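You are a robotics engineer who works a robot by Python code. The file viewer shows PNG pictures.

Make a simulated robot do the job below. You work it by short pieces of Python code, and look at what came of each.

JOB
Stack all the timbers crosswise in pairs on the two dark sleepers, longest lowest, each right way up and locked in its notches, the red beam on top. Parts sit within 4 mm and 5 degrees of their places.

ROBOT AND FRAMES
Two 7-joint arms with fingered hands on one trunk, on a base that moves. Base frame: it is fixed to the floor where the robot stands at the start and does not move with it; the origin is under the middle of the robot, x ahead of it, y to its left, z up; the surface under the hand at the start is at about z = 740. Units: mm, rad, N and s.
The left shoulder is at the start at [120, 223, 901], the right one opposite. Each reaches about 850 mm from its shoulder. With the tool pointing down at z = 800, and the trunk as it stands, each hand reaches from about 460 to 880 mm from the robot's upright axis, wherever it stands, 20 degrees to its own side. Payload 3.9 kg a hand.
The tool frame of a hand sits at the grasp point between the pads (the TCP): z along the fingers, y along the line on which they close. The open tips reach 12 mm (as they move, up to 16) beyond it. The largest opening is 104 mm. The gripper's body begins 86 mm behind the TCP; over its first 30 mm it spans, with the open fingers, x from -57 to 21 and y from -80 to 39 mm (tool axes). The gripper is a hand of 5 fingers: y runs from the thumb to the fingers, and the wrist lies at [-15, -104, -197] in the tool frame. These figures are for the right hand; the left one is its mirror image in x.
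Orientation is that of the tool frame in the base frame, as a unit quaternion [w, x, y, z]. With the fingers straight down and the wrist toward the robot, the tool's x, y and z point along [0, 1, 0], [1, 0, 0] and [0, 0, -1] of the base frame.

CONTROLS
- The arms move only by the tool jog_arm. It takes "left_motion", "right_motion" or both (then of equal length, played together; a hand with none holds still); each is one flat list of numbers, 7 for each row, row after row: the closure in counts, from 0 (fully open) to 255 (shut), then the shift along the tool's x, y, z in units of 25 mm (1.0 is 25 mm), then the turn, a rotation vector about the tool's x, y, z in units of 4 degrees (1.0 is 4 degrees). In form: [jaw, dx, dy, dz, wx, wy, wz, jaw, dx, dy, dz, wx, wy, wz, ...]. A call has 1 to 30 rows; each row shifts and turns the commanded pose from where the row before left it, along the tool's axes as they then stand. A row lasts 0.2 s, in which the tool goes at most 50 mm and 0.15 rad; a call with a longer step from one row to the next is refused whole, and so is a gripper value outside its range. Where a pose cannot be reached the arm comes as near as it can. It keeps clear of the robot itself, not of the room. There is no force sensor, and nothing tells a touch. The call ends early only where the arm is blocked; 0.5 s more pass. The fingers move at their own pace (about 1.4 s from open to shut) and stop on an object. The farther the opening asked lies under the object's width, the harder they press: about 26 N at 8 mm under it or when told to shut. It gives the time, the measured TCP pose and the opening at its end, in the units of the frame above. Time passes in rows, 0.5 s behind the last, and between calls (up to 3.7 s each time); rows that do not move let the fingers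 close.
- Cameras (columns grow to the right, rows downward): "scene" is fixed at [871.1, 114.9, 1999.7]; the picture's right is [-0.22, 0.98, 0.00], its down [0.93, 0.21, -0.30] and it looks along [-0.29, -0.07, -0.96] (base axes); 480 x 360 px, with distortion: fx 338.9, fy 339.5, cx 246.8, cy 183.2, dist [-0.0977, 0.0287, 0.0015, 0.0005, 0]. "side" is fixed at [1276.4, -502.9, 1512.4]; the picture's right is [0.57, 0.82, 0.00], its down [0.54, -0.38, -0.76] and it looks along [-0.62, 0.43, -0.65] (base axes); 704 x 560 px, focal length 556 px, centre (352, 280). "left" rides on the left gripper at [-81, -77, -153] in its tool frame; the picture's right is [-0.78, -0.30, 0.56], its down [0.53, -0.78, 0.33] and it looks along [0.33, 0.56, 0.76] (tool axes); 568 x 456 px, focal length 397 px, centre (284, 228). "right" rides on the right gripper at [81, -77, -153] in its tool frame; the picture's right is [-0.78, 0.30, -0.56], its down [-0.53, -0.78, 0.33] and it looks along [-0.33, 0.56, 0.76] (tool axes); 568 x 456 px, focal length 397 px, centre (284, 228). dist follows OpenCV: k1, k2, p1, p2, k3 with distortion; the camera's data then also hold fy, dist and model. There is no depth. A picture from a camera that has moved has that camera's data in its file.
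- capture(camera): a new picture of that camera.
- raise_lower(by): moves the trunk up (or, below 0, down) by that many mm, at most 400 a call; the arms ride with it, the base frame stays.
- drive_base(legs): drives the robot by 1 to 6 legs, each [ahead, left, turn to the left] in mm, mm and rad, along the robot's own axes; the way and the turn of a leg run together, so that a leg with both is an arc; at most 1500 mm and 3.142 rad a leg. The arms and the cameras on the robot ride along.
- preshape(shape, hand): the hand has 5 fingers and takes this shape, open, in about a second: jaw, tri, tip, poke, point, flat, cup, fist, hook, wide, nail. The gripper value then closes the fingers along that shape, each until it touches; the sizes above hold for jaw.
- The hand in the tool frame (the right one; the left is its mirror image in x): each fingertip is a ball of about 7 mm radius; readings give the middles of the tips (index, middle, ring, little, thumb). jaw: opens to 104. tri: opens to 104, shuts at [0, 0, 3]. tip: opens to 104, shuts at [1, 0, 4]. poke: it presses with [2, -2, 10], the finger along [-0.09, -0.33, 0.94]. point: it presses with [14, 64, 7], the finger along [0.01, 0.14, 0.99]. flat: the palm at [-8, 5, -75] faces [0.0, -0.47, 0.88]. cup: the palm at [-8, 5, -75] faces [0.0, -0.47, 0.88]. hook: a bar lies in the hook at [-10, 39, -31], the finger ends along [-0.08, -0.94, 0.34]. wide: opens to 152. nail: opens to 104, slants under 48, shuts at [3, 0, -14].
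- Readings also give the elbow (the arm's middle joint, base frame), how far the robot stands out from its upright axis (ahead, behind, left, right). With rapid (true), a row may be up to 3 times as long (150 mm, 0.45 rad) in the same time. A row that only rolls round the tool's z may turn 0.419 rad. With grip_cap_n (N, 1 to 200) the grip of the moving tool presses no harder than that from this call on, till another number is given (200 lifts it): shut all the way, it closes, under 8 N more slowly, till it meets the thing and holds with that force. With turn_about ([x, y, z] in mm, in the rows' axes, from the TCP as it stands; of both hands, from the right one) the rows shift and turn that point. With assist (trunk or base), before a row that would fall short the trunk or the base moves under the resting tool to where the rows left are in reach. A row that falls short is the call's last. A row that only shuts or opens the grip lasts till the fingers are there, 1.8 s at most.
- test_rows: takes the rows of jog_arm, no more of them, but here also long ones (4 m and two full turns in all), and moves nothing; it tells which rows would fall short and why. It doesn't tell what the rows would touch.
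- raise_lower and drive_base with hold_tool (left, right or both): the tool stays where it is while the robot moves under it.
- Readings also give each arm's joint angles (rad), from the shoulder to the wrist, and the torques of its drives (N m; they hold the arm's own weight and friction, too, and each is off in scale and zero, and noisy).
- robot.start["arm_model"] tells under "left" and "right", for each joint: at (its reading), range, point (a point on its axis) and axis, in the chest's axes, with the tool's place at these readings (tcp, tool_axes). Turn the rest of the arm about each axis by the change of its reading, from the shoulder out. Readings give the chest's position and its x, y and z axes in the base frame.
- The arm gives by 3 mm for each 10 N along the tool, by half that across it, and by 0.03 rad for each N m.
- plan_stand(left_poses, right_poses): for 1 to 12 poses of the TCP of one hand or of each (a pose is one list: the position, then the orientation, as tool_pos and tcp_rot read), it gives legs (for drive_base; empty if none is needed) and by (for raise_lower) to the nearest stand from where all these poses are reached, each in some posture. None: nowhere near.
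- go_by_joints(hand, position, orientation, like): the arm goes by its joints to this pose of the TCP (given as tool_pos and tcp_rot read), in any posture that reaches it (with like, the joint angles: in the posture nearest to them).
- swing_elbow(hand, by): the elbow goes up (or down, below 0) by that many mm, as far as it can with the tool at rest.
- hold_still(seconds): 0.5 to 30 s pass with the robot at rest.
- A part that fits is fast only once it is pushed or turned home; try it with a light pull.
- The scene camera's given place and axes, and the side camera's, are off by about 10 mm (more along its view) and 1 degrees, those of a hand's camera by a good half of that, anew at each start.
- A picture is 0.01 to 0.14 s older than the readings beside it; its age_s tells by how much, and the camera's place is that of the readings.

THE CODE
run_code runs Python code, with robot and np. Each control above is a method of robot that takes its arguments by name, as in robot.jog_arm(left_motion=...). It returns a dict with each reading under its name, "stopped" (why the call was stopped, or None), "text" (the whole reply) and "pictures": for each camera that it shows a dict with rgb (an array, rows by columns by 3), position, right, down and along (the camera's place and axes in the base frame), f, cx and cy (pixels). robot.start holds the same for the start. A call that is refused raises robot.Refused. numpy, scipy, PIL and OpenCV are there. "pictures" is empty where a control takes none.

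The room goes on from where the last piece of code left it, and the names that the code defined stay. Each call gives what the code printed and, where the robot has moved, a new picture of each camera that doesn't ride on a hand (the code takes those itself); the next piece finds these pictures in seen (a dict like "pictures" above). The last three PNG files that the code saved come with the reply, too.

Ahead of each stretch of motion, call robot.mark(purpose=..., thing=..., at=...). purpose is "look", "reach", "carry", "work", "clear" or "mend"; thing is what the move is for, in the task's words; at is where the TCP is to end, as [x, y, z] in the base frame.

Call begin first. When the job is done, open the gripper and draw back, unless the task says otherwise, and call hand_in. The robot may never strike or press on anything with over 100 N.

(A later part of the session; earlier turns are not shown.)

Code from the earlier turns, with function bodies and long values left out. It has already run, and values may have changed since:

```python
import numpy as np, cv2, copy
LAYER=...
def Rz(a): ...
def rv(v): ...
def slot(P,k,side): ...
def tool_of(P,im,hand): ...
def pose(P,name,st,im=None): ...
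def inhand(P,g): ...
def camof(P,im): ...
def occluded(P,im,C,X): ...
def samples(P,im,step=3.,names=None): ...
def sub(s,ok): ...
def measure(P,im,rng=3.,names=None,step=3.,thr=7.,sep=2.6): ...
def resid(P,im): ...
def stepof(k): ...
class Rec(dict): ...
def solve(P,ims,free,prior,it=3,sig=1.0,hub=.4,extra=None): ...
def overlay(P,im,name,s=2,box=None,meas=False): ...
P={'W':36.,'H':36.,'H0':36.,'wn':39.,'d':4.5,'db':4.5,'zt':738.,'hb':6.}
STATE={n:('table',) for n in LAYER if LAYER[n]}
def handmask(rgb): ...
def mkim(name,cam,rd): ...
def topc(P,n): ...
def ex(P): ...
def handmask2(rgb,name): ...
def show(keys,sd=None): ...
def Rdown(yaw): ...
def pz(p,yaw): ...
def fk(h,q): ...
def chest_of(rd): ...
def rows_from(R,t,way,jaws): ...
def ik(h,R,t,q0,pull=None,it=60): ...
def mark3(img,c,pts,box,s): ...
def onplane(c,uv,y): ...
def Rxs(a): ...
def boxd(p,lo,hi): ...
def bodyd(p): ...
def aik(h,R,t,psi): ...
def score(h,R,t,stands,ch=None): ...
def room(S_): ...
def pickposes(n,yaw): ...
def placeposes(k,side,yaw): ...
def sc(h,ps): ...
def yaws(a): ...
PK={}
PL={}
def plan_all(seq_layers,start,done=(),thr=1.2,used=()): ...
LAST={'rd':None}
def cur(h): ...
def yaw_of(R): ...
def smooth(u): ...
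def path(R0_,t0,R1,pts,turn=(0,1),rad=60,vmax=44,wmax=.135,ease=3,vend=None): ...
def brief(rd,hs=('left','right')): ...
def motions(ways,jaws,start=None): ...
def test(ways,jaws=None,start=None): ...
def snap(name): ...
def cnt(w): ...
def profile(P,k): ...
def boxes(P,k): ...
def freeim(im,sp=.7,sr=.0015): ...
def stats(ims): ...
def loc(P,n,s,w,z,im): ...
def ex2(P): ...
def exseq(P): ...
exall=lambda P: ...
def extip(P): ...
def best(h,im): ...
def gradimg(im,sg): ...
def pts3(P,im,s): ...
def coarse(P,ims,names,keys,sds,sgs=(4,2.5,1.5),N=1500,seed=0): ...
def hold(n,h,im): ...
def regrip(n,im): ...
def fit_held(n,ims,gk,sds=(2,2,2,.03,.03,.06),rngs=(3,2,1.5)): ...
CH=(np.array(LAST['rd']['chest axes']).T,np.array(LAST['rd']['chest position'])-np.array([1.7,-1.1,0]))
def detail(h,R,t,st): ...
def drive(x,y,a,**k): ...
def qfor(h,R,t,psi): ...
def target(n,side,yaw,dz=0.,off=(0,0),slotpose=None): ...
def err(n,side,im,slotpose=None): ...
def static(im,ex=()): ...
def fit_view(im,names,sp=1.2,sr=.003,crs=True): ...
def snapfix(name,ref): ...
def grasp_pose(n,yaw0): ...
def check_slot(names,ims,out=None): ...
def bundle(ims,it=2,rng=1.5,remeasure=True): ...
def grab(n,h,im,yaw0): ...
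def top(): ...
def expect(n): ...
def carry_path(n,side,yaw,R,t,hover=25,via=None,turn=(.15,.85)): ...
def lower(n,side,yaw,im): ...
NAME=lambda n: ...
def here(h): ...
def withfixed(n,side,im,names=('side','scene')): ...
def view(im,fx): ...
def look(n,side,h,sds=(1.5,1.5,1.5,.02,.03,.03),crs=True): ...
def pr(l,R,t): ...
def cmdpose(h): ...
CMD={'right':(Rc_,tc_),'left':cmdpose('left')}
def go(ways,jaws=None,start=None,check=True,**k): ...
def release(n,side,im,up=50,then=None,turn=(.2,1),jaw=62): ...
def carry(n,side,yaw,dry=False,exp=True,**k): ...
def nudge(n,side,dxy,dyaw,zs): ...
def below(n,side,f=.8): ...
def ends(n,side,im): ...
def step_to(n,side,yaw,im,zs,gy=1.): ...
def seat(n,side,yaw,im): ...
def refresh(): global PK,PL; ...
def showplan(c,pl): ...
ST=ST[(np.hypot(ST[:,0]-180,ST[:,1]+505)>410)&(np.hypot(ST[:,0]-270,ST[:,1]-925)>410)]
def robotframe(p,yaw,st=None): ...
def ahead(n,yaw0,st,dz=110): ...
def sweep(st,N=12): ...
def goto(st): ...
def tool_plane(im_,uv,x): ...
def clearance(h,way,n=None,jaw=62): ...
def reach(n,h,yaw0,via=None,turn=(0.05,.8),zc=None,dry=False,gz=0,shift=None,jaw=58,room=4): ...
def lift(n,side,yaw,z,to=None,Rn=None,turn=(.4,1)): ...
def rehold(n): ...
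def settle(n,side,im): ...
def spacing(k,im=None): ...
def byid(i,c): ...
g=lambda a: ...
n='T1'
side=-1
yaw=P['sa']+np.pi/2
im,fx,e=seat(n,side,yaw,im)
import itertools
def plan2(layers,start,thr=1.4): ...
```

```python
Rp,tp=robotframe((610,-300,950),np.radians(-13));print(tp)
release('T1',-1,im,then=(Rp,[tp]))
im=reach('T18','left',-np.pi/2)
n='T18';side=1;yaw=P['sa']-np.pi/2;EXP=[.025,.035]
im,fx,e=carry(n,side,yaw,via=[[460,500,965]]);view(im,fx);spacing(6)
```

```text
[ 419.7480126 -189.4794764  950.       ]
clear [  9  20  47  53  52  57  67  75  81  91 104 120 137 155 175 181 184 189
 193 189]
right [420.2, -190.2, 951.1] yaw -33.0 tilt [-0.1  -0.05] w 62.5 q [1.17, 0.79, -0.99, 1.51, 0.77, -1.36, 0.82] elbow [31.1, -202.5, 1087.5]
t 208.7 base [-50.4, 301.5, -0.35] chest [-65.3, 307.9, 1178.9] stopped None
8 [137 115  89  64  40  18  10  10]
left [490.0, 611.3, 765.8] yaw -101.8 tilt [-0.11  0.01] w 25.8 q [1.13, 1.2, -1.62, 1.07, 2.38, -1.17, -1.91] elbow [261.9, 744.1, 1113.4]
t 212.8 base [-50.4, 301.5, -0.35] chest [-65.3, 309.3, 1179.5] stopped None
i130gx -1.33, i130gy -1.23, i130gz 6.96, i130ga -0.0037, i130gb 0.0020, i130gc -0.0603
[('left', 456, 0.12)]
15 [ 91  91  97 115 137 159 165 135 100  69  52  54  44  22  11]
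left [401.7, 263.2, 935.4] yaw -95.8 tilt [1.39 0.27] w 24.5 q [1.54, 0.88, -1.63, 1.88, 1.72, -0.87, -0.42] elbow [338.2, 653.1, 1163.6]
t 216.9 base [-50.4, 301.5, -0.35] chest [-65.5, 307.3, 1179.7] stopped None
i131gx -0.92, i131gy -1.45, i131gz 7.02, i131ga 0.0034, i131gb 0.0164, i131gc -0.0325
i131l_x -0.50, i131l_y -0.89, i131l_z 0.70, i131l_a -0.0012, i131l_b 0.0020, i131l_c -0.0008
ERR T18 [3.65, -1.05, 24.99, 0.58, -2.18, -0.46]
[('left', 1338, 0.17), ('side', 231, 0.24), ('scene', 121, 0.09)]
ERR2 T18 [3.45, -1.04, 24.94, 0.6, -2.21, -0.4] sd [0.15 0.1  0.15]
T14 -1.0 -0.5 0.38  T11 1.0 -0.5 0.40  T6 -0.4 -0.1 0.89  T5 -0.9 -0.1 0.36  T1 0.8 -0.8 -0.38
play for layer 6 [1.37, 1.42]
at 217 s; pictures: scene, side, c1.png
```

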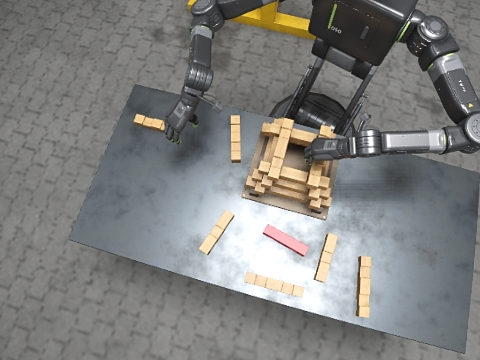

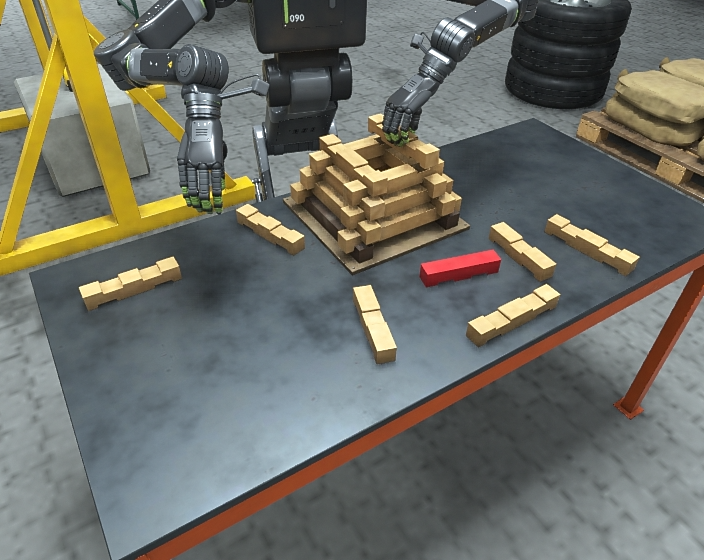

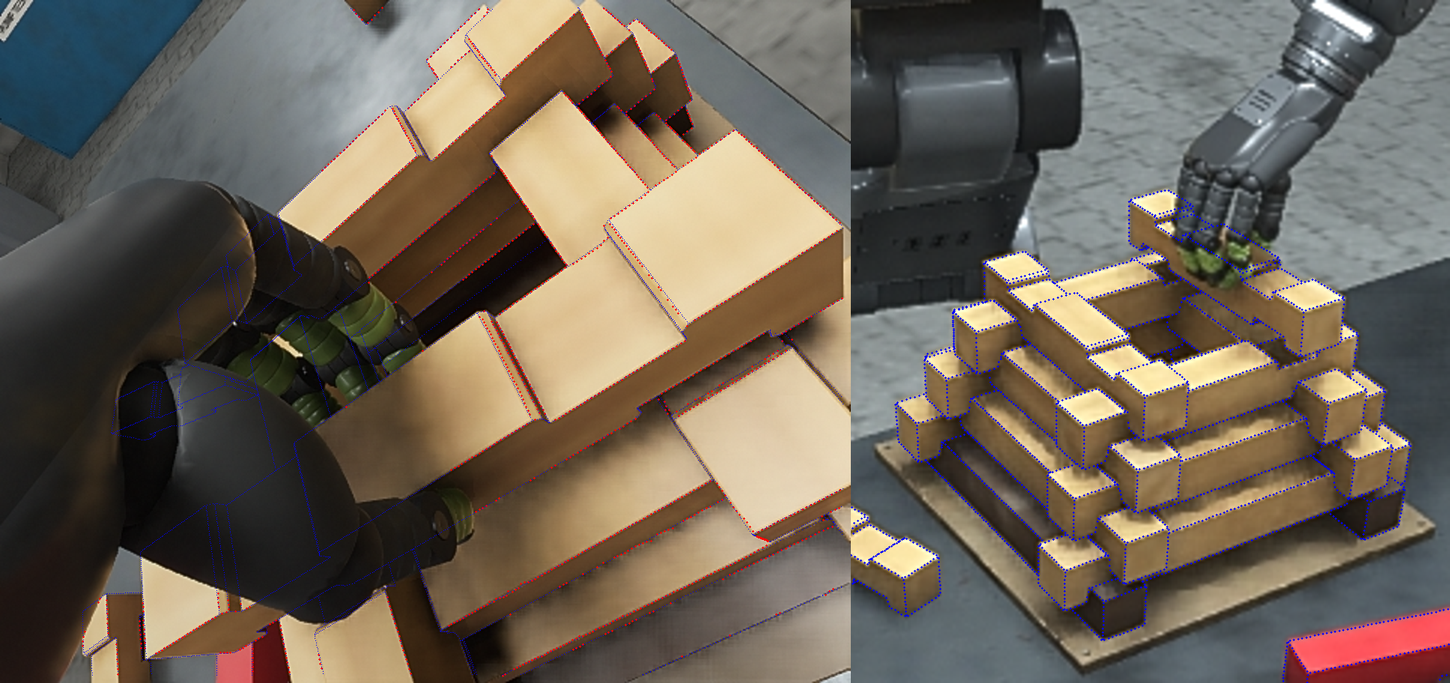

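```python
im,fx,e=seat(n,side,yaw,im);view(im,fx);spacing(7,im)
```

```text
left [398.4, 265.3, 921.0] yaw -94.9 tilt [-0.81 -0.08] w 24.5 q [1.5, 0.89, -1.63, 1.88, 1.73, -0.85, -0.42] elbow [333.8, 659.4, 1155.6]
t 218.1 base [-50.4, 301.5, -0.35] chest [-65.4, 307.3, 1179.7] stopped None
i134gx -0.89, i134gy -1.39, i134gz 7.15, i134ga 0.0048, i134gb 0.0102, i134gc -0.0324
i134l_x -0.29, i134l_y 0.48, i134l_z 0.49, i134l_a -0.0017, i134l_b 0.0008, i134l_c -0.0006
ERR T18 [-1.79, 0.78, 10.42, 0.16, 0.14, 0.61]
[('left', 1437, 0.19), ('side', 228, 0.25), ('scene', 117, 0.09)]
ERR2 T18 [-1.86, 0.77, 10.29, 0.16, 0.15, 0.61] sd [0.15 0.09 0.13]
T14 -1.0 -0.5 0.39  T11 1.0 -0.4 0.36  T6 -0.5 -0.0 0.88  T5 -0.9 -0.0 0.36  T1 0.7 -0.7 -0.49
fit-cmd [-1.27  1.44 -0.03] [ 0.07 -0.24  0.48]
ENDS along -1.16 side 0.91 2.10 up 10.49 10.09
left [399.3, 263.9, 909.6] yaw -95.4 tilt [-0.6  -0.66] w 24.5 q [1.47, 0.88, -1.63, 1.86, 1.72, -0.83, -0.45] elbow [334.8, 653.7, 1148.9]
t 219.9 base [-50.4, 301.5, -0.35] chest [-65.7, 307.4, 1179.7] stopped None
i137gx -0.84, i137gy -1.54, i137gz 7.11, i137ga 0.0061, i137gb 0.0111, i137gc -0.0287
i137l_x 0.07, i137l_y 0.68, i137l_z -0.59, i137l_a -0.0012, i137l_b 0.0005, i137l_c 0.0007
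ERR T18 [-1.07, -1.08, -0.32, -0.23, -0.02, -0.12]
[('left', 1397, 0.18), ('side', 228, 0.24), ('scene', 119, 0.09)]
ERR2 T18 [-1.06, -1.12, -0.29, -0.19, -0.0, -0.12] sd [0.15 0.08 0.12]
T14 -1.0 -0.5 0.36  T11 1.0 -0.4 0.31  T6 -0.6 -0.1 0.84  T5 -1.1 -0.0 0.33  T1 0.7 -0.8 -0.54
fit-cmd [-0.6  -0.57  0.65] [-0.26  0.08 -0.16]
ENDS along -0.43 side 0.11 -0.67 up -0.29 -0.29
play for layer 7 [1.28, 1.89]
at 220 s; pictures: scene, side, c1.png
```

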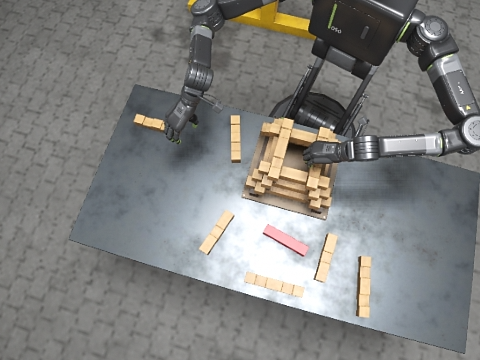

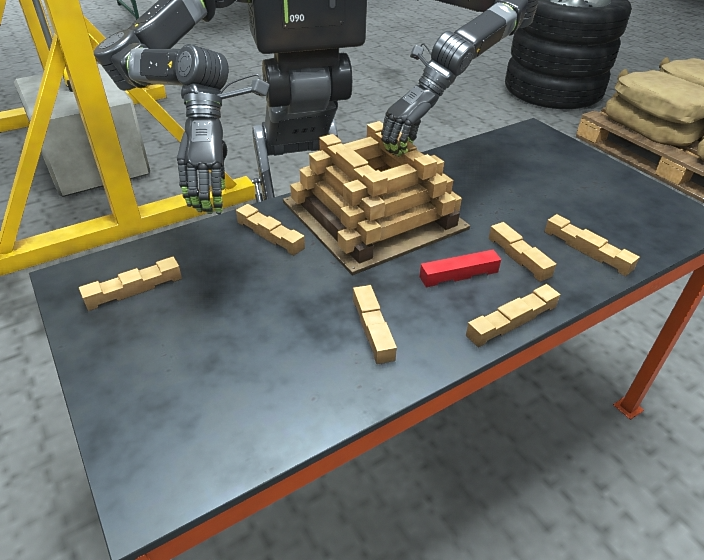

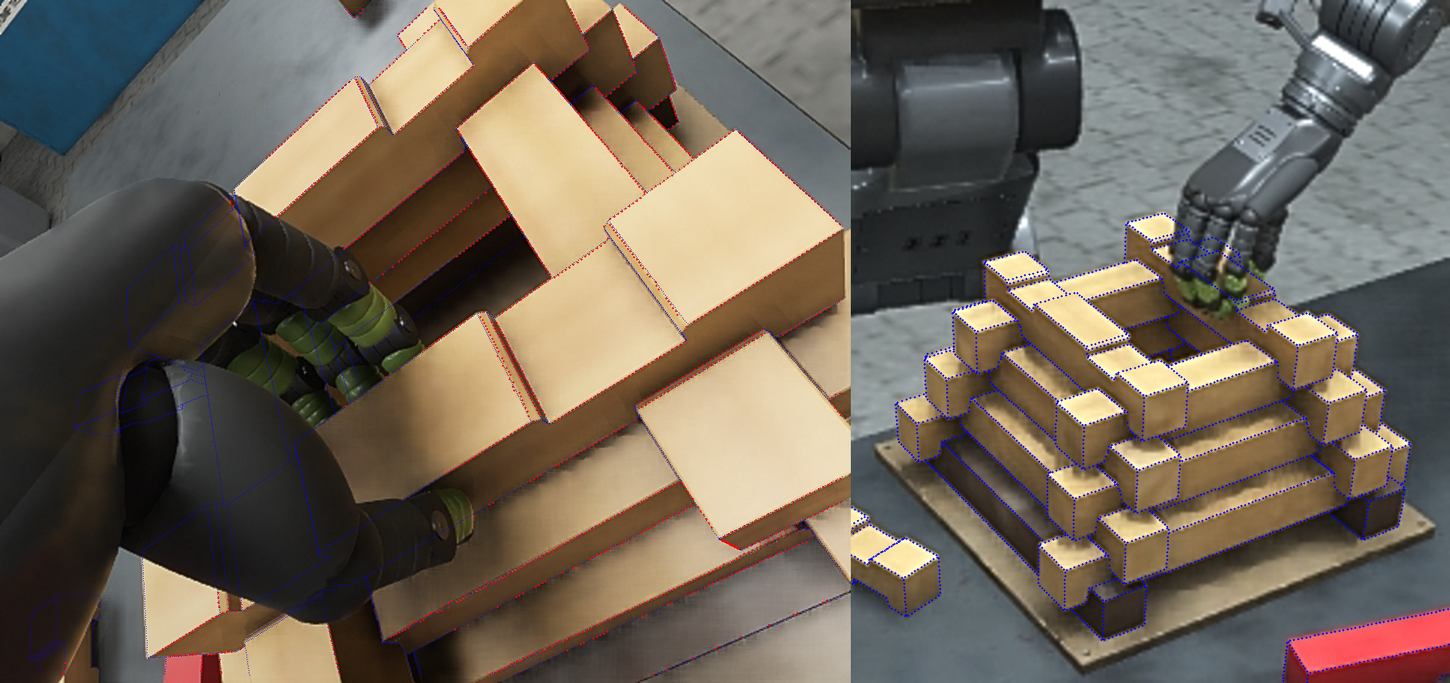

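```python
stn=(150,380,np.radians(-20))
Rp,tp=ahead('T15',-np.pi/2,stn,130);print(tp,np.degrees(yaw_of(Rp)))
release('T18',1,im,then=(Rp,[[480,370,975],tp]),up=70)
robot.mark(purpose='reach',thing=NAME('T15'),at=grasp_pose('T15',-np.pi/2)[1].tolist())
goto(stn)
im=here('left');pr('cmd',*CMD['left']);pr('fit',*tool_of(P,im,'left'))
im=reach('T15','left',-np.pi/2);overlay(P,im,'c1.png',1)
```

```text
[579.18058448 440.59949604 896.30112809] -85.09025750935166
clear [12 19 45 54 51 57 54 62 79 88 93]
left [578.6, 442.7, 896.8] yaw -85.1 tilt [ 0.   -0.11] w 62.3 q [1.41, 0.99, -1.52, 1.18, 2.1, -1.08, -1.13] elbow [318.0, 683.6, 1140.7]
t 224.5 base [-50.4, 301.5, -0.35] chest [-64.9, 308.0, 1178.9] stopped None
sweep {'right': np.int64(178), 'left': np.int64(93), 'waist': 52, 'maxx': 149}
left [780.6, 522.0, 896.4] yaw -85.1 tilt [ 0.   -0.11] w 62.3 q [1.41, 0.99, -1.52, 1.19, 2.1, -1.08, -1.13] elbow [519.1, 766.4, 1139.9]
right [621.9, -112.1, 951.5] yaw -33.0 tilt [-0.05 -0.16] w 62.5 q [1.17, 0.79, -0.99, 1.51, 0.77, -1.36, 0.82] elbow [230.9, -117.5, 1085.4]
t 226.9 base [151.6, 380.5, -0.348] chest [135.9, 387.8, 1177.6] stopped None
i140l_x 0.22, i140l_y -0.04, i140l_z 1.00, i140l_a 0.0011, i140l_b -0.0000, i140l_c 0.0017
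[('left', 856, 0.15)]
cmd [779.67 521.56 895.95] yaw -85.13 [ 0.07 -0.17]
fit [778.98 520.67 896.46] yaw -85.15 [ 0.06 -0.07]
7 [99 79 56 35 16 10 10]
left [779.0, 521.1, 766.5] yaw -85.1 tilt [ 0.   -0.11] w 25.7 q [1.16, 0.84, -1.5, 0.95, 2.17, -0.94, -1.38] elbow [525.6, 730.0, 1077.0]
t 230.5 base [151.6, 380.5, -0.348] chest [136.3, 387.7, 1177.8] stopped None
i141gx -0.15, i141gy -1.37, i141gz 7.01, i141ga -0.0011, i141gb -0.0103, i141gc -0.0630
[('left', 438, 0.17)]
at 230 s; pictures: scene, side, c1.png
```

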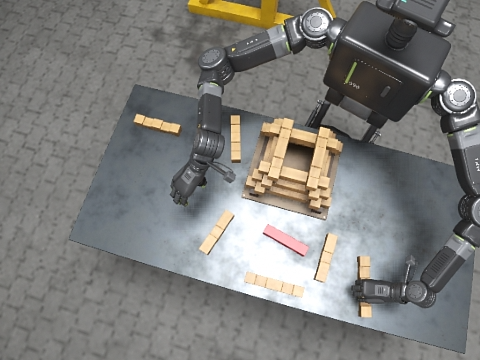

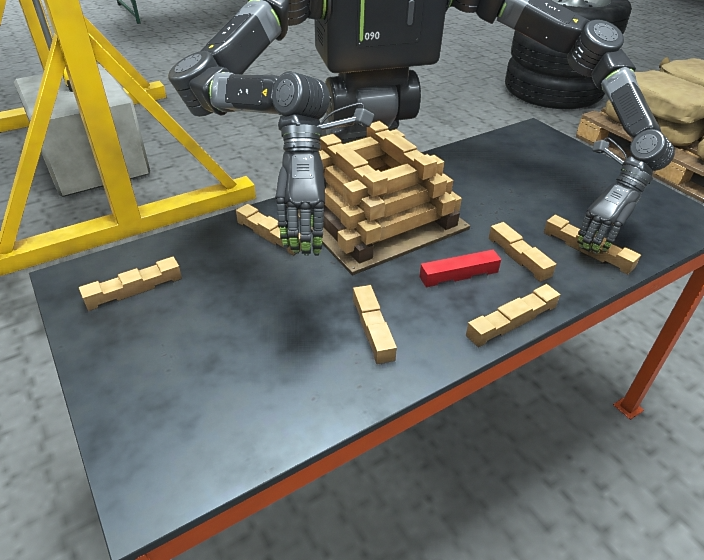

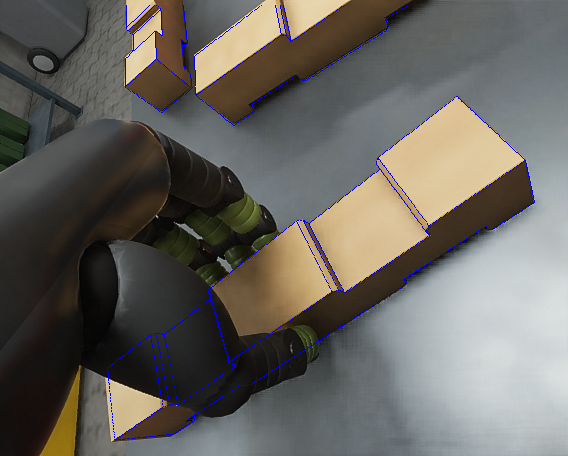

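```python
def armroom(h,R,t,st,psis):
    Rs=Rz(st[2])@CH[0];ts=Rz(st[2])@CH[1]+[st[0],st[1],0]
    q,E,cl,d=aik(h,(Rs.T@R)[None],(Rs.T@(t-ts))[None],np.radians(np.array(psis,float)));m=1 if h=='left' else -1
    S_=Rs@np.array([37.5,m*223,0])+ts;W=t+R@np.array([m*15.,-104,-197]);out=[]
    for e_ in E[0]:
        e_=Rs@e_+ts;X=np.array([S_+f*(e_-S_) for f in(.3,.5,.7,.85,1)]+[e_+f*(W-e_) for f in(.15,.3,.5,.7,.85,1)]);r=np.array([50,50,50,55,62,55,45,45,45,45,45])
        out.append(int(min((boxd((X-pose(P,o,s)[1])@pose(P,o,s)[0],(-P['L%d'%LAYER[o]]/2,-18,0),(P['L%d'%LAYER[o]]/2,18,36))-r).min() for o,s in STATE.items() if s[0]=='slot')))
    return out,int(d[0])
for st in [(125,380,10),(140,380,10),(130,340,15),(125,380,20),(140,400,15),(110,260,20)]:
    s_=(st[0],st[1],np.radians(st[2]));print(st,armroom('right',*grasp_pose('T12',0),s_,[-60,-45,-30,-15,0]),end=' ');sweep(s_)
def psi_now(h):
    rd=LAST['rd'];Rc,tc=chest_of(rd);R,t=cur(h);ps=np.arange(-90,60,1.)
    q,E,cl,d=aik(h,(Rc.T@R)[None],(Rc.T@(t-tc))[None],np.radians(ps));return ps[np.linalg.norm(E[0]@Rc.T+tc-rd[h+'_elbow'],axis=1).argmin()]
print(psi_now('right'),psi_now('left'))
```

```text
(125, 380, 10) ([-2, 13, 33, 54, 76], 593) sweep {'right': np.int64(162), 'left': np.int64(94), 'waist': 48, 'maxx': 151}
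(140, 380, 10) ([-16, 5, 27, 53, 79], 579) sweep {'right': np.int64(162), 'left': np.int64(94), 'waist': 36, 'maxx': 151}
(130, 340, 15) ([-17, 5, 31, 59, 86], 574) sweep {'right': np.int64(162), 'left': np.int64(94), 'waist': 45, 'maxx': 151}
(125, 380, 20) ([-32, -4, 23, 54, 85], 559) sweep {'right': np.int64(162), 'left': np.int64(94), 'waist': 32, 'maxx': 151}
(140, 400, 15) ([-30, -5, 21, 51, 82], 562) sweep {'right': np.int64(162), 'left': np.int64(94), 'waist': 28, 'maxx': 151}
(110, 260, 20) ([2, 23, 46, 70, 93], 589) sweep {'right': np.int64(162), 'left': np.int64(94), 'waist': 48, 'maxx': 151}
-23.0 5.0
at 230 s; pictures: none, as the robot has not moved
```

```python
n='T15'
Rp,tp=robotframe((470,300,990),np.radians(-14))
lift(n,-1,P['sa'],990,to=tp,Rn=Rp,turn=(.25,1))
robot.mark(purpose='reach',thing=NAME('T12'),at=grasp_pose('T12',0)[1].tolist())
rd=robot.swing_elbow(hand='right',by=85);LAST['rd']=rd;brief(rd,['right']);print(psi_now('right'))
goto((112,260,np.radians(20)));print(psi_now('right'))
im=here('right');pr('cmd',*CMD['right']);pr('fit',*tool_of(P,im,'right'))
print(reach('T12','right',0,zc=880,turn=(0,.6),dry=True))
```

```text
12 [ 94  94  98 103 109 117 127 137 150 165 181 182]
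right [622.0, -111.6, 950.2] yaw -33.0 tilt [-0.05 -0.16] w 62.5 q [1.55, 0.87, -1.56, 1.51, 1.0, -1.14, 1.0] elbow [229.2, -134.2, 1164.6]
t 234.8 base [151.6, 380.5, -0.348] chest [136.0, 387.9, 1176.7] stopped None
1.0
sweep {'right': np.int64(162), 'left': np.int64(182), 'waist': 46, 'maxx': 151}
left [457.2, 698.7, 990.6] yaw 5.3 tilt [-0.08  0.08] w 24.3 q [1.71, 1.27, -1.64, 2.02, 1.26, -1.02, 0.6] elbow [66.5, 807.2, 1186.8]
right [788.8, 179.8, 950.2] yaw 6.5 tilt [ 0.02 -0.32] w 62.5 q [1.55, 0.86, -1.56, 1.51, 1.0, -1.14, 1.0] elbow [498.6, -88.4, 1163.3]
t 237.2 base [116.7, 262.9, 0.343] chest [97.0, 256.8, 1176.1] stopped None
0.0
i142r_x -0.39, i142r_y 0.28, i142r_z 0.49, i142r_a 0.0004, i142r_b 0.0006, i142r_c -0.0003
[('right', 250, 0.1)]
cmd [787.33 179.32 950.97] yaw 6.40 [ 0.08 -0.21]
fit [787.06 178.95 950.36] yaw 6.42 [-0.16 -0.34]
7 [153 132  98  58  21  10  10]
True
at 237 s; pictures: scene, side
```

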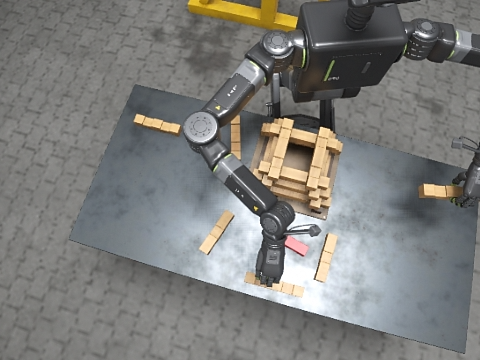

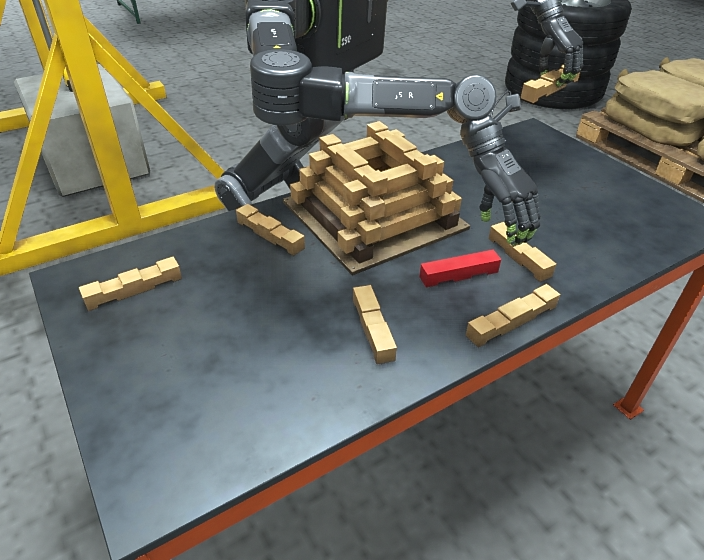

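```python
im=reach('T12','right',0,zc=880,turn=(0,.6));print(psi_now('right'));overlay(P,im,'c1.png',1)
for st in [(-100,140,10),(-100,160,10),(-100,180,0),(-110,180,5),(-120,200,0),(-75,180,0)]:
    s_=np.array([[st[0],st[1],np.radians(st[2])]])
    f=lambda h_,ps: round(float(min(score(h_,R,t,s_)[0] for R,t in ps)),1)
    print(st,'L near',f('left',placeposes(7,-1,P['sa'])),'R far',f('right',placeposes(7,1,P['sa'])),'| L far',f('left',placeposes(7,1,P['sa'])),'R near',f('right',placeposes(7,-1,P['sa'])),'| T7',f('right',pickposes('T7',P['T7a']+np.pi/2)),'T2',f('right',pickposes('T2',P['T2a']-np.pi/2)),'8',[f('right',placeposes(8,s,P['sa']+np.pi/2)) for s in(-1,1)])
```

```text
7 [153 132  98  58  21  10  10]
right [839.1, 205.5, 766.2] yaw -3.2 tilt [-0.01 -0.32] w 26.8 q [1.25, 0.52, -1.6, 0.93, 0.81, -0.85, 1.17] elbow [515.8, 10.6, 1071.2]
t 241.3 base [116.7, 262.9, 0.343] chest [97.2, 256.7, 1176.1] stopped None
i143gx 3.83, i143gy -0.05, i143gz 6.02, i143ga -0.0020, i143gb -0.0011, i143gc 0.0773
[('right', 416, 0.12)]
3.0
(-100, 140, 10) L near 2.4 R far 2.0 | L far 3.1 R near 0.8 | T7 3.3 T2 3.2 8 [3.4, 3.5]
(-100, 160, 10) L near 2.3 R far 2.1 | L far 2.8 R near 0.9 | T7 3.4 T2 3.2 8 [3.4, 3.5]
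(-100, 180, 0) L near 1.8 R far 2.5 | L far 2.9 R near 1.3 | T7 3.4 T2 3.1 8 [3.4, 3.2]
(-110, 180, 5) L near 2.1 R far 2.4 | L far 3.0 R near 1.2 | T7 3.3 T2 3.1 8 [3.4, 3.4]
(-120, 200, 0) L near 2.0 R far 2.7 | L far 3.1 R near 1.5 | T7 3.3 T2 3.0 8 [3.3, 3.3]
(-75, 180, 0) L near 1.6 R far 2.2 | L far 2.7 R near 1.0 | T7 3.4 T2 3.1 8 [3.4, 3.3]
at 241 s; pictures: scene, side, c1.png
```

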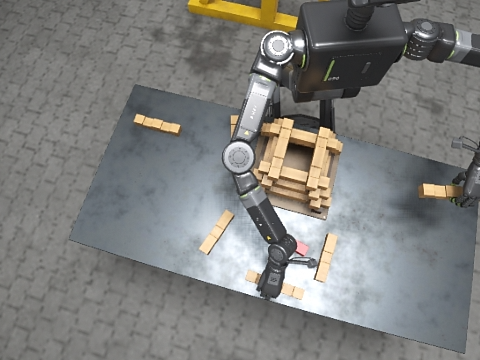

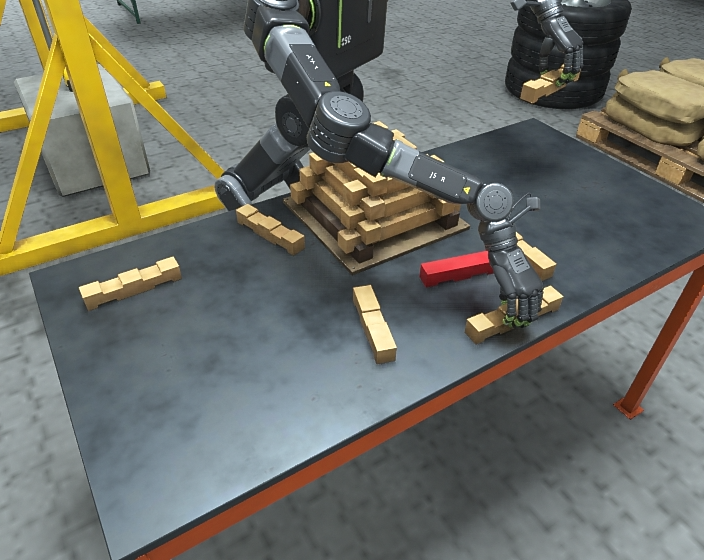

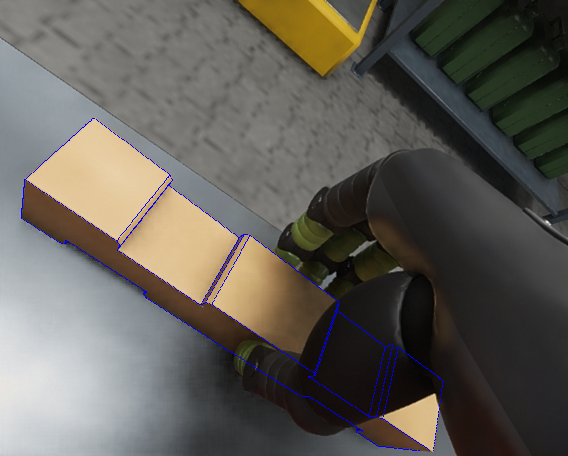

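```python
Rp,tp=robotframe((620,-280,990),np.radians(-12))
lift('T12',1,P['sa'],990,to=tp,Rn=Rp)
goto((-110,180,np.radians(5)))
n='T15';side=-1;yaw=P['sa']
im=rehold(n)
im,fx,e=carry(n,side,yaw,exp=False,turn=(0,.8));view(im,fx)
```

```text
8 [ 52  52  66  92 122 155 180 191]
sweep {'right': np.int64(70), 'left': np.int64(108), 'waist': 44, 'maxx': 116}
left [325.8, 516.2, 989.2] yaw -9.2 tilt [0. 0.] w 24.3 q [1.71, 1.27, -1.64, 2.02, 1.26, -1.02, 0.6] elbow [-25.4, 718.8, 1187.3]
right [532.3, -42.0, 989.4] yaw -6.5 tilt [ 0.08 -0.09] w 25.6 q [1.6, 0.78, -1.52, 1.44, 1.05, -1.2, 0.95] elbow [190.1, -237.3, 1176.7]
t 245.8 base [-114.4, 177.0, 0.089] chest [-134.1, 176.3, 1176.2] stopped None
i144gx 0.81, i144gy -1.43, i144gz 7.17, i144ga 0.0015, i144gb 0.0043, i144gc -0.0376
[('left', 452, 0.16)]
11 [100  84  67  46  42  42  42  41  36  21  11]
left [340.2, 201.8, 955.9] yaw -6.0 tilt [ 0.15 -0.17] w 23.5 q [1.63, 0.36, -1.66, 1.94, 0.91, -1.39, 1.47] elbow [188.1, 526.8, 1184.8]
t 248.7 base [-114.3, 177.0, 0.089] chest [-132.0, 174.0, 1176.4] stopped None
i145gx 1.04, i145gy -2.09, i145gz 6.95, i145ga -0.0067, i145gb 0.0184, i145gc -0.0393
i145l_x -0.04, i145l_y 0.64, i145l_z 1.26, i145l_a -0.0010, i145l_b -0.0019, i145l_c -0.0016
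ERR T15 [-2.22, -0.28, 24.74, -0.55, -0.84, -0.18]
[('left', 1492, 0.25), ('side', 178, 0.24), ('scene', 108, 0.16)]
ERR2 T15 [-2.17, -0.09, 24.66, -0.56, -0.9, -0.12] sd [0.09 0.17 0.16]
T6 -0.6 0.5 0.70  T5 -0.9 0.2 0.29  T18 -1.0 -1.1 -0.17  T1 0.6 -0.8 -0.26
at 249 s; pictures: scene, side, c1.png
```

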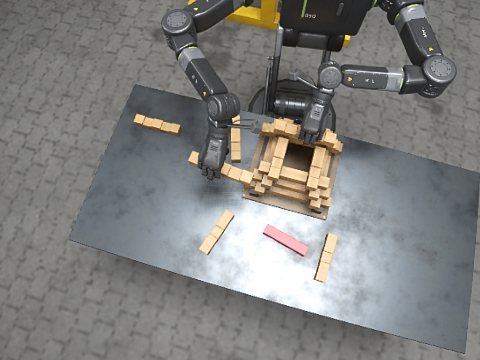

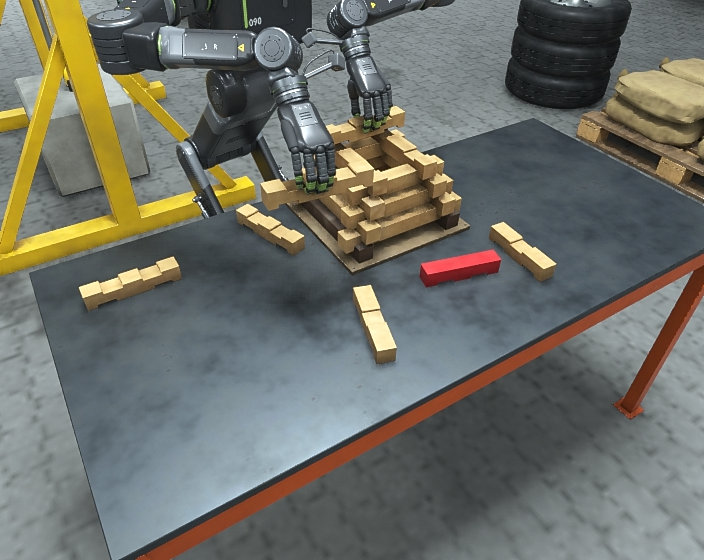

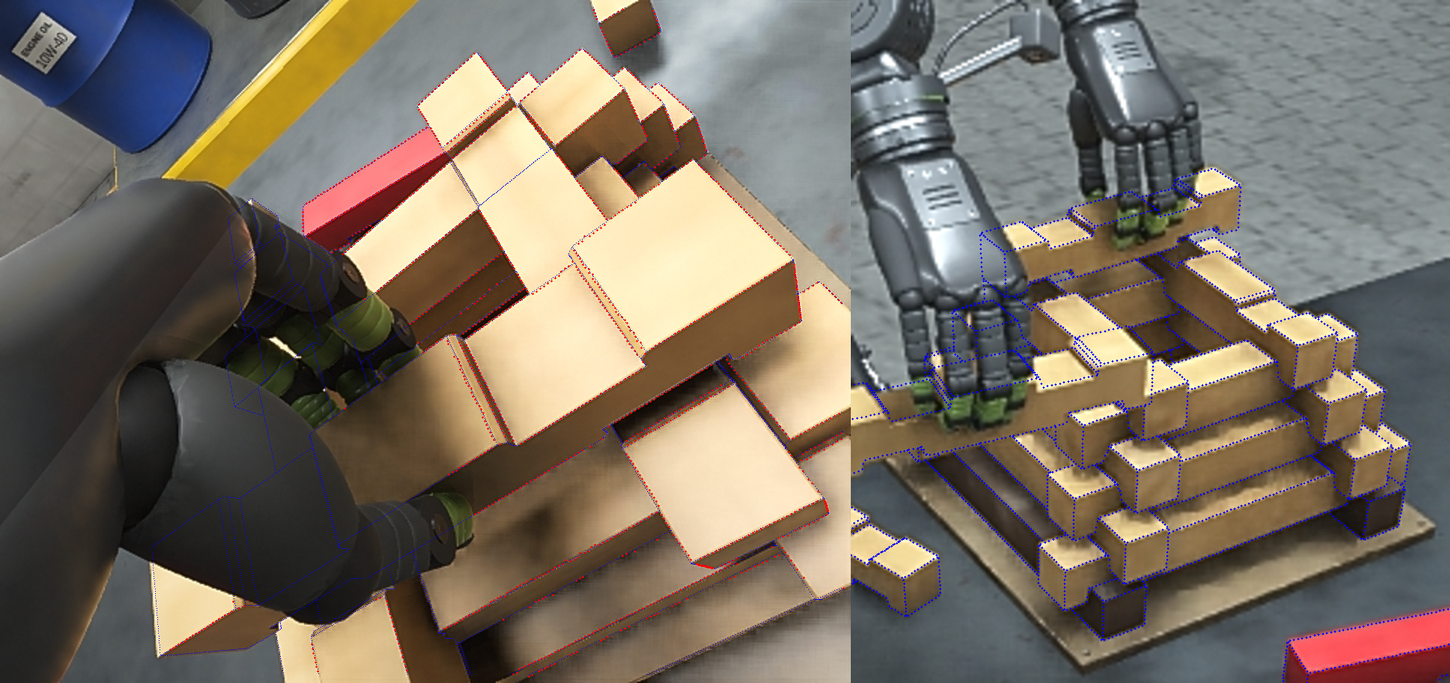

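```python
imr_=rehold('T12');im['state']=dict(STATE)
im,fx,e=seat(n,side,yaw,im);view(im,fx)
```

```text
i148gx 2.75, i148gy -0.13, i148gz 6.18, i148ga -0.0006, i148gb -0.0181, i148gc 0.0419
[('right', 431, 0.13)]
left [340.8, 204.1, 943.7] yaw -5.2 tilt [-0.62 -1.19] w 23.6 q [1.61, 0.38, -1.68, 1.93, 0.9, -1.36, 1.49] elbow [185.4, 532.6, 1170.4]
t 250.6 base [-114.3, 177.0, 0.089] chest [-132.2, 174.8, 1175.4] stopped None
i149gx 0.78, i149gy -2.45, i149gz 6.37, i149ga -0.0003, i149gb 0.0207, i149gc -0.0353
i149l_x 1.05, i149l_y 0.36, i149l_z 1.28, i149l_a -0.0010, i149l_b -0.0015, i149l_c -0.0001
ERR T15 [-0.21, 0.51, 11.2, 0.57, 0.18, 0.56]
[('left', 1495, 0.22), ('side', 156, 0.21), ('scene', 97, 0.15)]
ERR2 T15 [-0.37, 0.28, 10.58, 0.51, 0.78, 0.31] sd [0.08 0.15 0.15]
T6 -0.7 0.5 0.66  T5 -0.9 0.2 0.27  T18 -1.0 -1.2 -0.19  T1 0.6 -0.8 -0.26
fit-cmd [0.2  0.77 0.13] [-0.23  0.23  0.26]
ENDS along 0.44 side 0.48 -0.41 up 11.48 9.68
left [338.2, 203.2, 930.9] yaw -5.1 tilt [-0.35 -0.47] w 23.6 q [1.59, 0.37, -1.7, 1.93, 0.86, -1.36, 1.5] elbow [187.3, 528.6, 1164.9]
t 251.8 base [-114.3, 177.0, 0.089] chest [-132.3, 174.6, 1175.4] stopped None
i152gx 0.72, i152gy -2.44, i152gz 6.53, i152ga -0.0046, i152gb 0.0107, i152gc -0.0328
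i152l_x 1.04, i152l_y -0.30, i152l_z 0.82, i152l_a -0.0000, i152l_b -0.0016, i152l_c 0.0008
ERR T15 [0.4, 1.32, 0.11, 0.09, -0.28, 0.37]
[('left', 1476, 0.22), ('side', 154, 0.22), ('scene', 97, 0.13)]
ERR2 T15 [0.5, 1.35, -0.48, -0.05, 0.11, 0.26] sd [0.08 0.13 0.14]
T6 -0.6 0.5 0.50  T5 -0.8 0.1 0.21  T18 -1.0 -0.7 -0.26  T1 -0.4 -0.2 0.00
fit-cmd [-0.91  1.29  0.24] [ 0.16  0.18 -0.23]
ENDS along 0.79 side 0.63 0.67 up -0.35 -0.60
at 252 s; pictures: scene, side, c1.png
```

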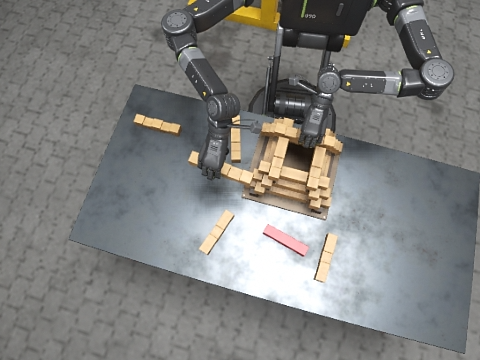

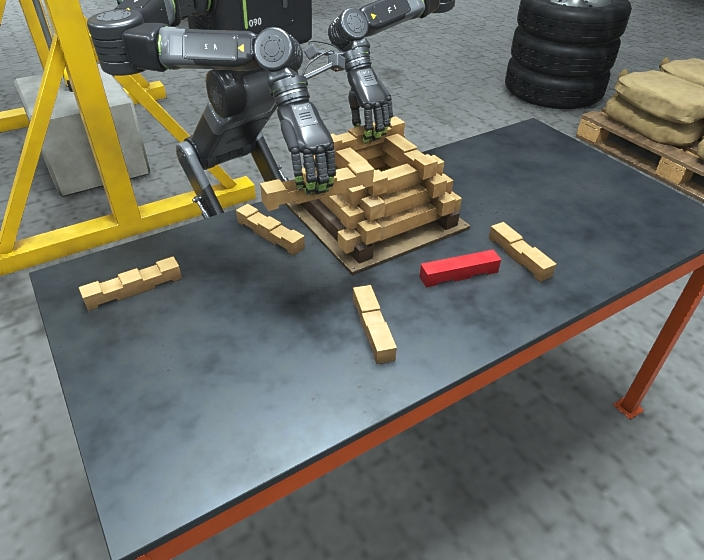

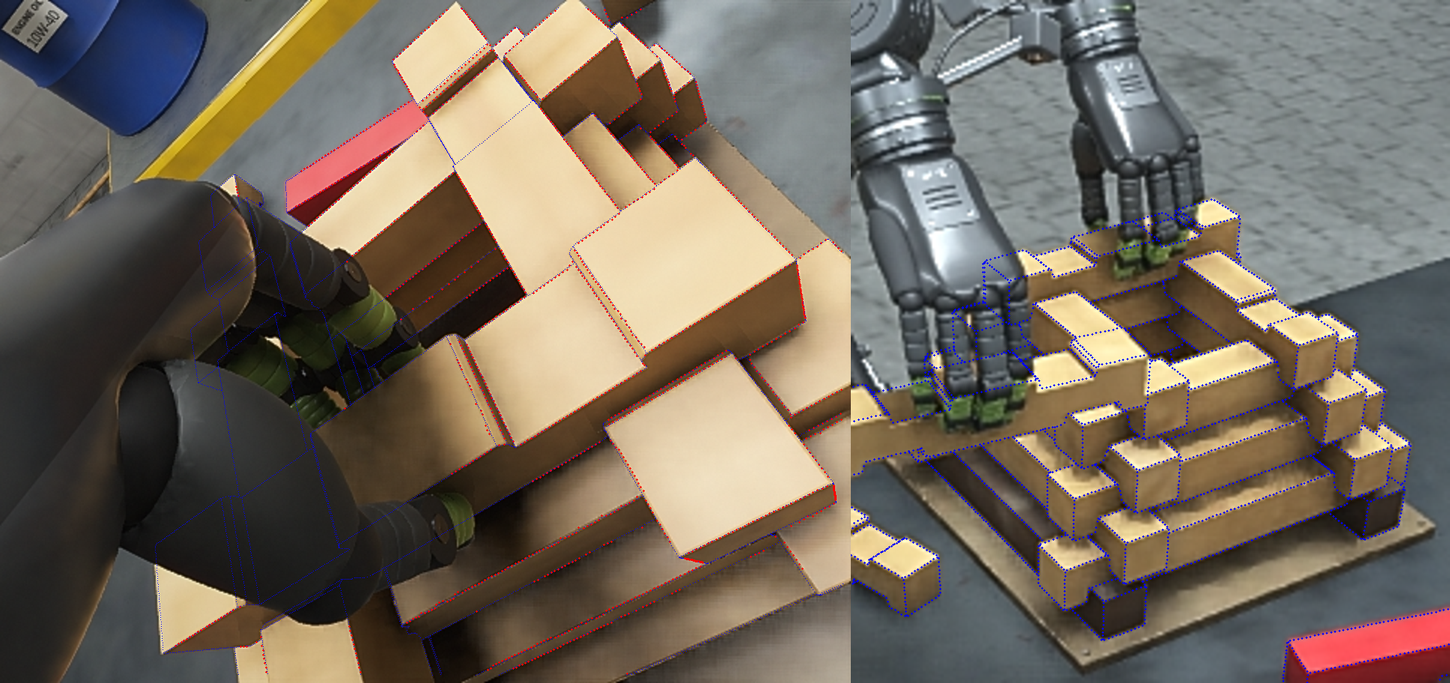

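```python
def fs(h_,ps,st): return round(float(min(score(h_,R,t,np.array([st]))[0] for R,t in ps)),1)
for st in [(125,20,0),(140,100,-5),(130,100,-5),(135,140,-5),(130,60,-5),(140,200,-10)]:
    s_=(st[0],st[1],np.radians(st[2]))
    print(st,'T13 out',fs('left',pickposes('T13',P['T13a']+np.pi/2),s_),'in',fs('left',pickposes('T13',P['T13a']-np.pi/2),s_),'T10',fs('right',pickposes('T10',P['T10a']+np.pi/2),s_),armroom('left',*grasp_pose('T13',np.pi/2),s_,[-30,-15,0]))
stn=(130,100,np.radians(-5))
Rp,tp=ahead('T13',np.pi/2,stn,200);print(tp,np.degrees(yaw_of(Rp)))
release('T15',-1,im,then=(Rp,[[360,330,1005],tp]),up=70,turn=(.25,1))
n='T12';side=1;yaw=P['sa']
im,fx,e=carry(n,side,yaw,exp=False,turn=(0,.8));view(im,fx);spacing(7)
```

```text
(125, 20, 0) T13 out 1.4 in -1.8 T10 2.4 ([36, 52, 67], 579)
(140, 100, -5) T13 out 0.7 in 0.6 T10 2.3 ([58, 76, 88], 549)
(130, 100, -5) T13 out 0.8 in 0.2 T10 1.9 ([55, 73, 86], 558)
(135, 140, -5) T13 out 0.6 in 0.8 T10 2.0 ([65, 81, 91], 559)
(130, 60, -5) T13 out 1.0 in -0.3 T10 1.9 ([47, 65, 82], 556)
(140, 200, -10) T13 out 0.3 in 2.2 T10 1.0 ([79, 92, 101], 550)
[406.70863678 545.61313474 966.30112809] 92.89409809881842
clear [ 10  21  51  58  55  52  51  54  60  68  79  91 106 123 144 167 186 196]
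left [406.7, 546.6, 965.1] yaw 92.7 tilt [0.11 0.23] w 63.1 q [1.74, 0.64, -1.81, 1.39, 1.19, -1.84, 2.22] elbow [142.3, 603.7, 1202.2]
t 257.1 base [-114.3, 177.0, 0.089] chest [-131.6, 175.4, 1173.9] stopped None
10 [60 49 46 48 51 54 54 41 21 11]
right [450.8, 194.4, 956.4] yaw -1.0 tilt [-0.07  1.22] w 25.6 q [1.56, 0.36, -1.57, 1.57, 0.9, -1.4, 1.39] elbow [246.7, -108.2, 1161.1]
t 259.5 base [-114.3, 177.0, 0.089] chest [-132.4, 176.5, 1176.7] stopped None
i155gx 2.95, i155gy -0.38, i155gz 6.43, i155ga -0.0008, i155gb -0.0248, i155gc 0.0347
i155r_x -0.47, i155r_y -0.21, i155r_z 0.17, i155r_a 0.0030, i155r_b -0.0002, i155r_c -0.0001
ERR T12 [-0.1, 0.49, 24.6, 0.15, 0.21, 0.57]
[('right', 1068, 0.17), ('side', 202, 0.29), ('scene', 108, 0.14)]
ERR2 T12 [0.69, 0.31, 24.53, 0.19, 0.24, 0.52] sd [0.23 0.15 0.24]
T6 -0.6 0.5 0.44  T5 -0.8 0.0 0.22  T18 -0.7 0.4 -0.12  T1 -0.4 -0.1 0.00  T15 0.5 1.1 0.28
play for layer 7 [1.44, 1.69]
at 260 s; pictures: scene, side, c1.png
```

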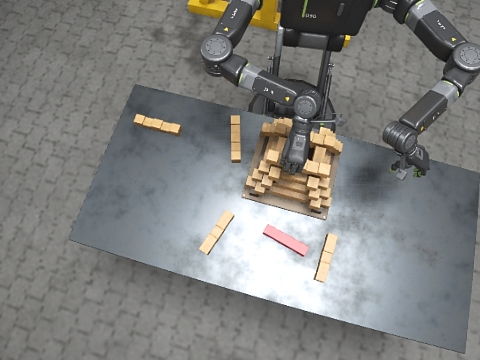

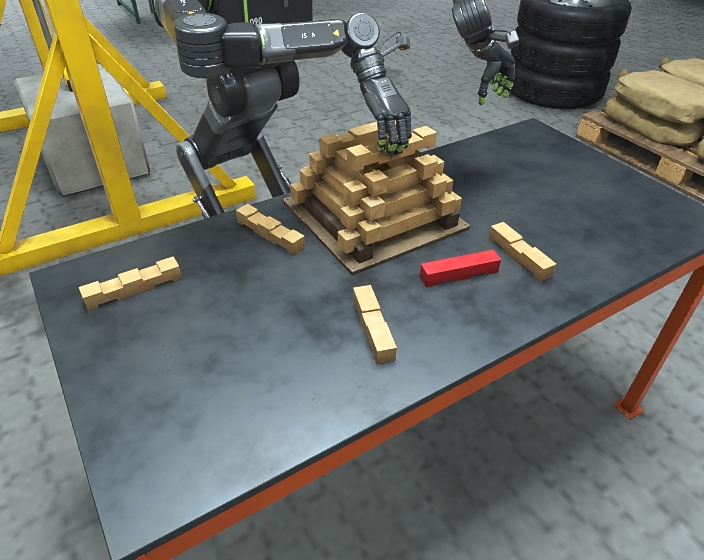

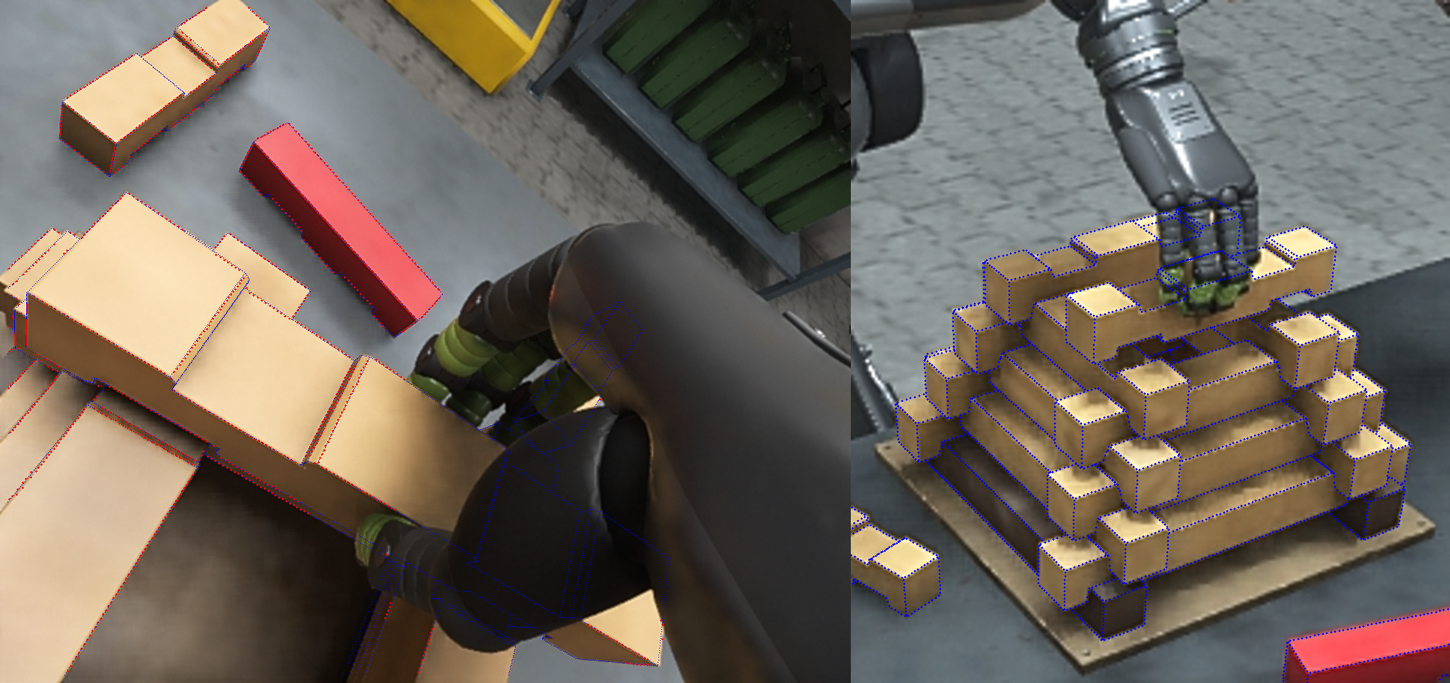

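```python
im,fx,e=seat(n,side,yaw,im);view(im,fx);spacing(8,im)
```

```text
right [449.9, 193.0, 942.0] yaw -1.6 tilt [-0.15  1.14] w 25.6 q [1.53, 0.36, -1.58, 1.57, 0.87, -1.38, 1.41] elbow [245.8, -109.3, 1152.4]
t 260.8 base [-114.3, 177.0, 0.089] chest [-132.5, 176.7, 1176.7] stopped None
i158gx 2.96, i158gy -0.43, i158gz 6.29, i158ga -0.0009, i158gb -0.0276, i158gc 0.0357
i158r_x -0.30, i158r_y -0.41, i158r_z -0.17, i158r_a -0.0001, i158r_b 0.0003, i158r_c -0.0014
ERR T12 [-0.96, 1.23, 10.16, 0.19, 0.48, -0.02]
[('right', 1109, 0.19), ('side', 183, 0.29), ('scene', 104, 0.13)]
ERR2 T12 [-0.9, 1.08, 9.61, 0.19, 0.23, 0.07] sd [0.22 0.14 0.22]
T6 -0.3 0.3 0.41  T5 -0.8 0.0 0.23  T18 -0.8 0.4 -0.10  T1 -0.4 -0.0 -0.02  T15 0.4 1.0 0.30
fit-cmd [-0.65 -0.82 -0.77] [-0.23  0.22 -0.05]
ENDS along -1.02 side 0.56 0.40 up 9.88 9.34
right [451.8, 194.5, 931.7] yaw -1.6 tilt [0.42 1.21] w 25.6 q [1.52, 0.35, -1.59, 1.56, 0.84, -1.37, 1.42] elbow [243.8, -109.2, 1145.3]
t 262.0 base [-114.3, 177.0, 0.089] chest [-132.5, 176.7, 1176.7] stopped None
i161gx 2.95, i161gy -0.51, i161gz 6.22, i161ga 0.0013, i161gb -0.0233, i161gc 0.0333
i161r_x -0.23, i161r_y -0.32, i161r_z 0.72, i161r_a -0.0005, i161r_b 0.0005, i161r_c -0.0012
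ERR T12 [0.49, 0.24, 0.32, -0.13, 0.15, 0.11]
[('right', 1141, 0.19), ('side', 194, 0.28), ('scene', 110, 0.13)]
ERR2 T12 [0.27, 0.16, 0.03, -0.1, 0.06, 0.16] sd [0.19 0.14 0.21]
T6 -0.4 0.3 0.43  T5 -0.8 -0.0 0.24  T18 -0.8 0.1 -0.07  T1 -0.3 -0.1 -0.05  T15 0.4 0.9 0.31
fit-cmd [0.42 0.21 0.79] [-0.12 -0.24 -0.02]
ENDS along 0.30 side -0.37 -0.42 up 0.10 -0.03
play for layer 8 [1.38, 1.13]
at 262 s; pictures: scene, side, c1.png
```

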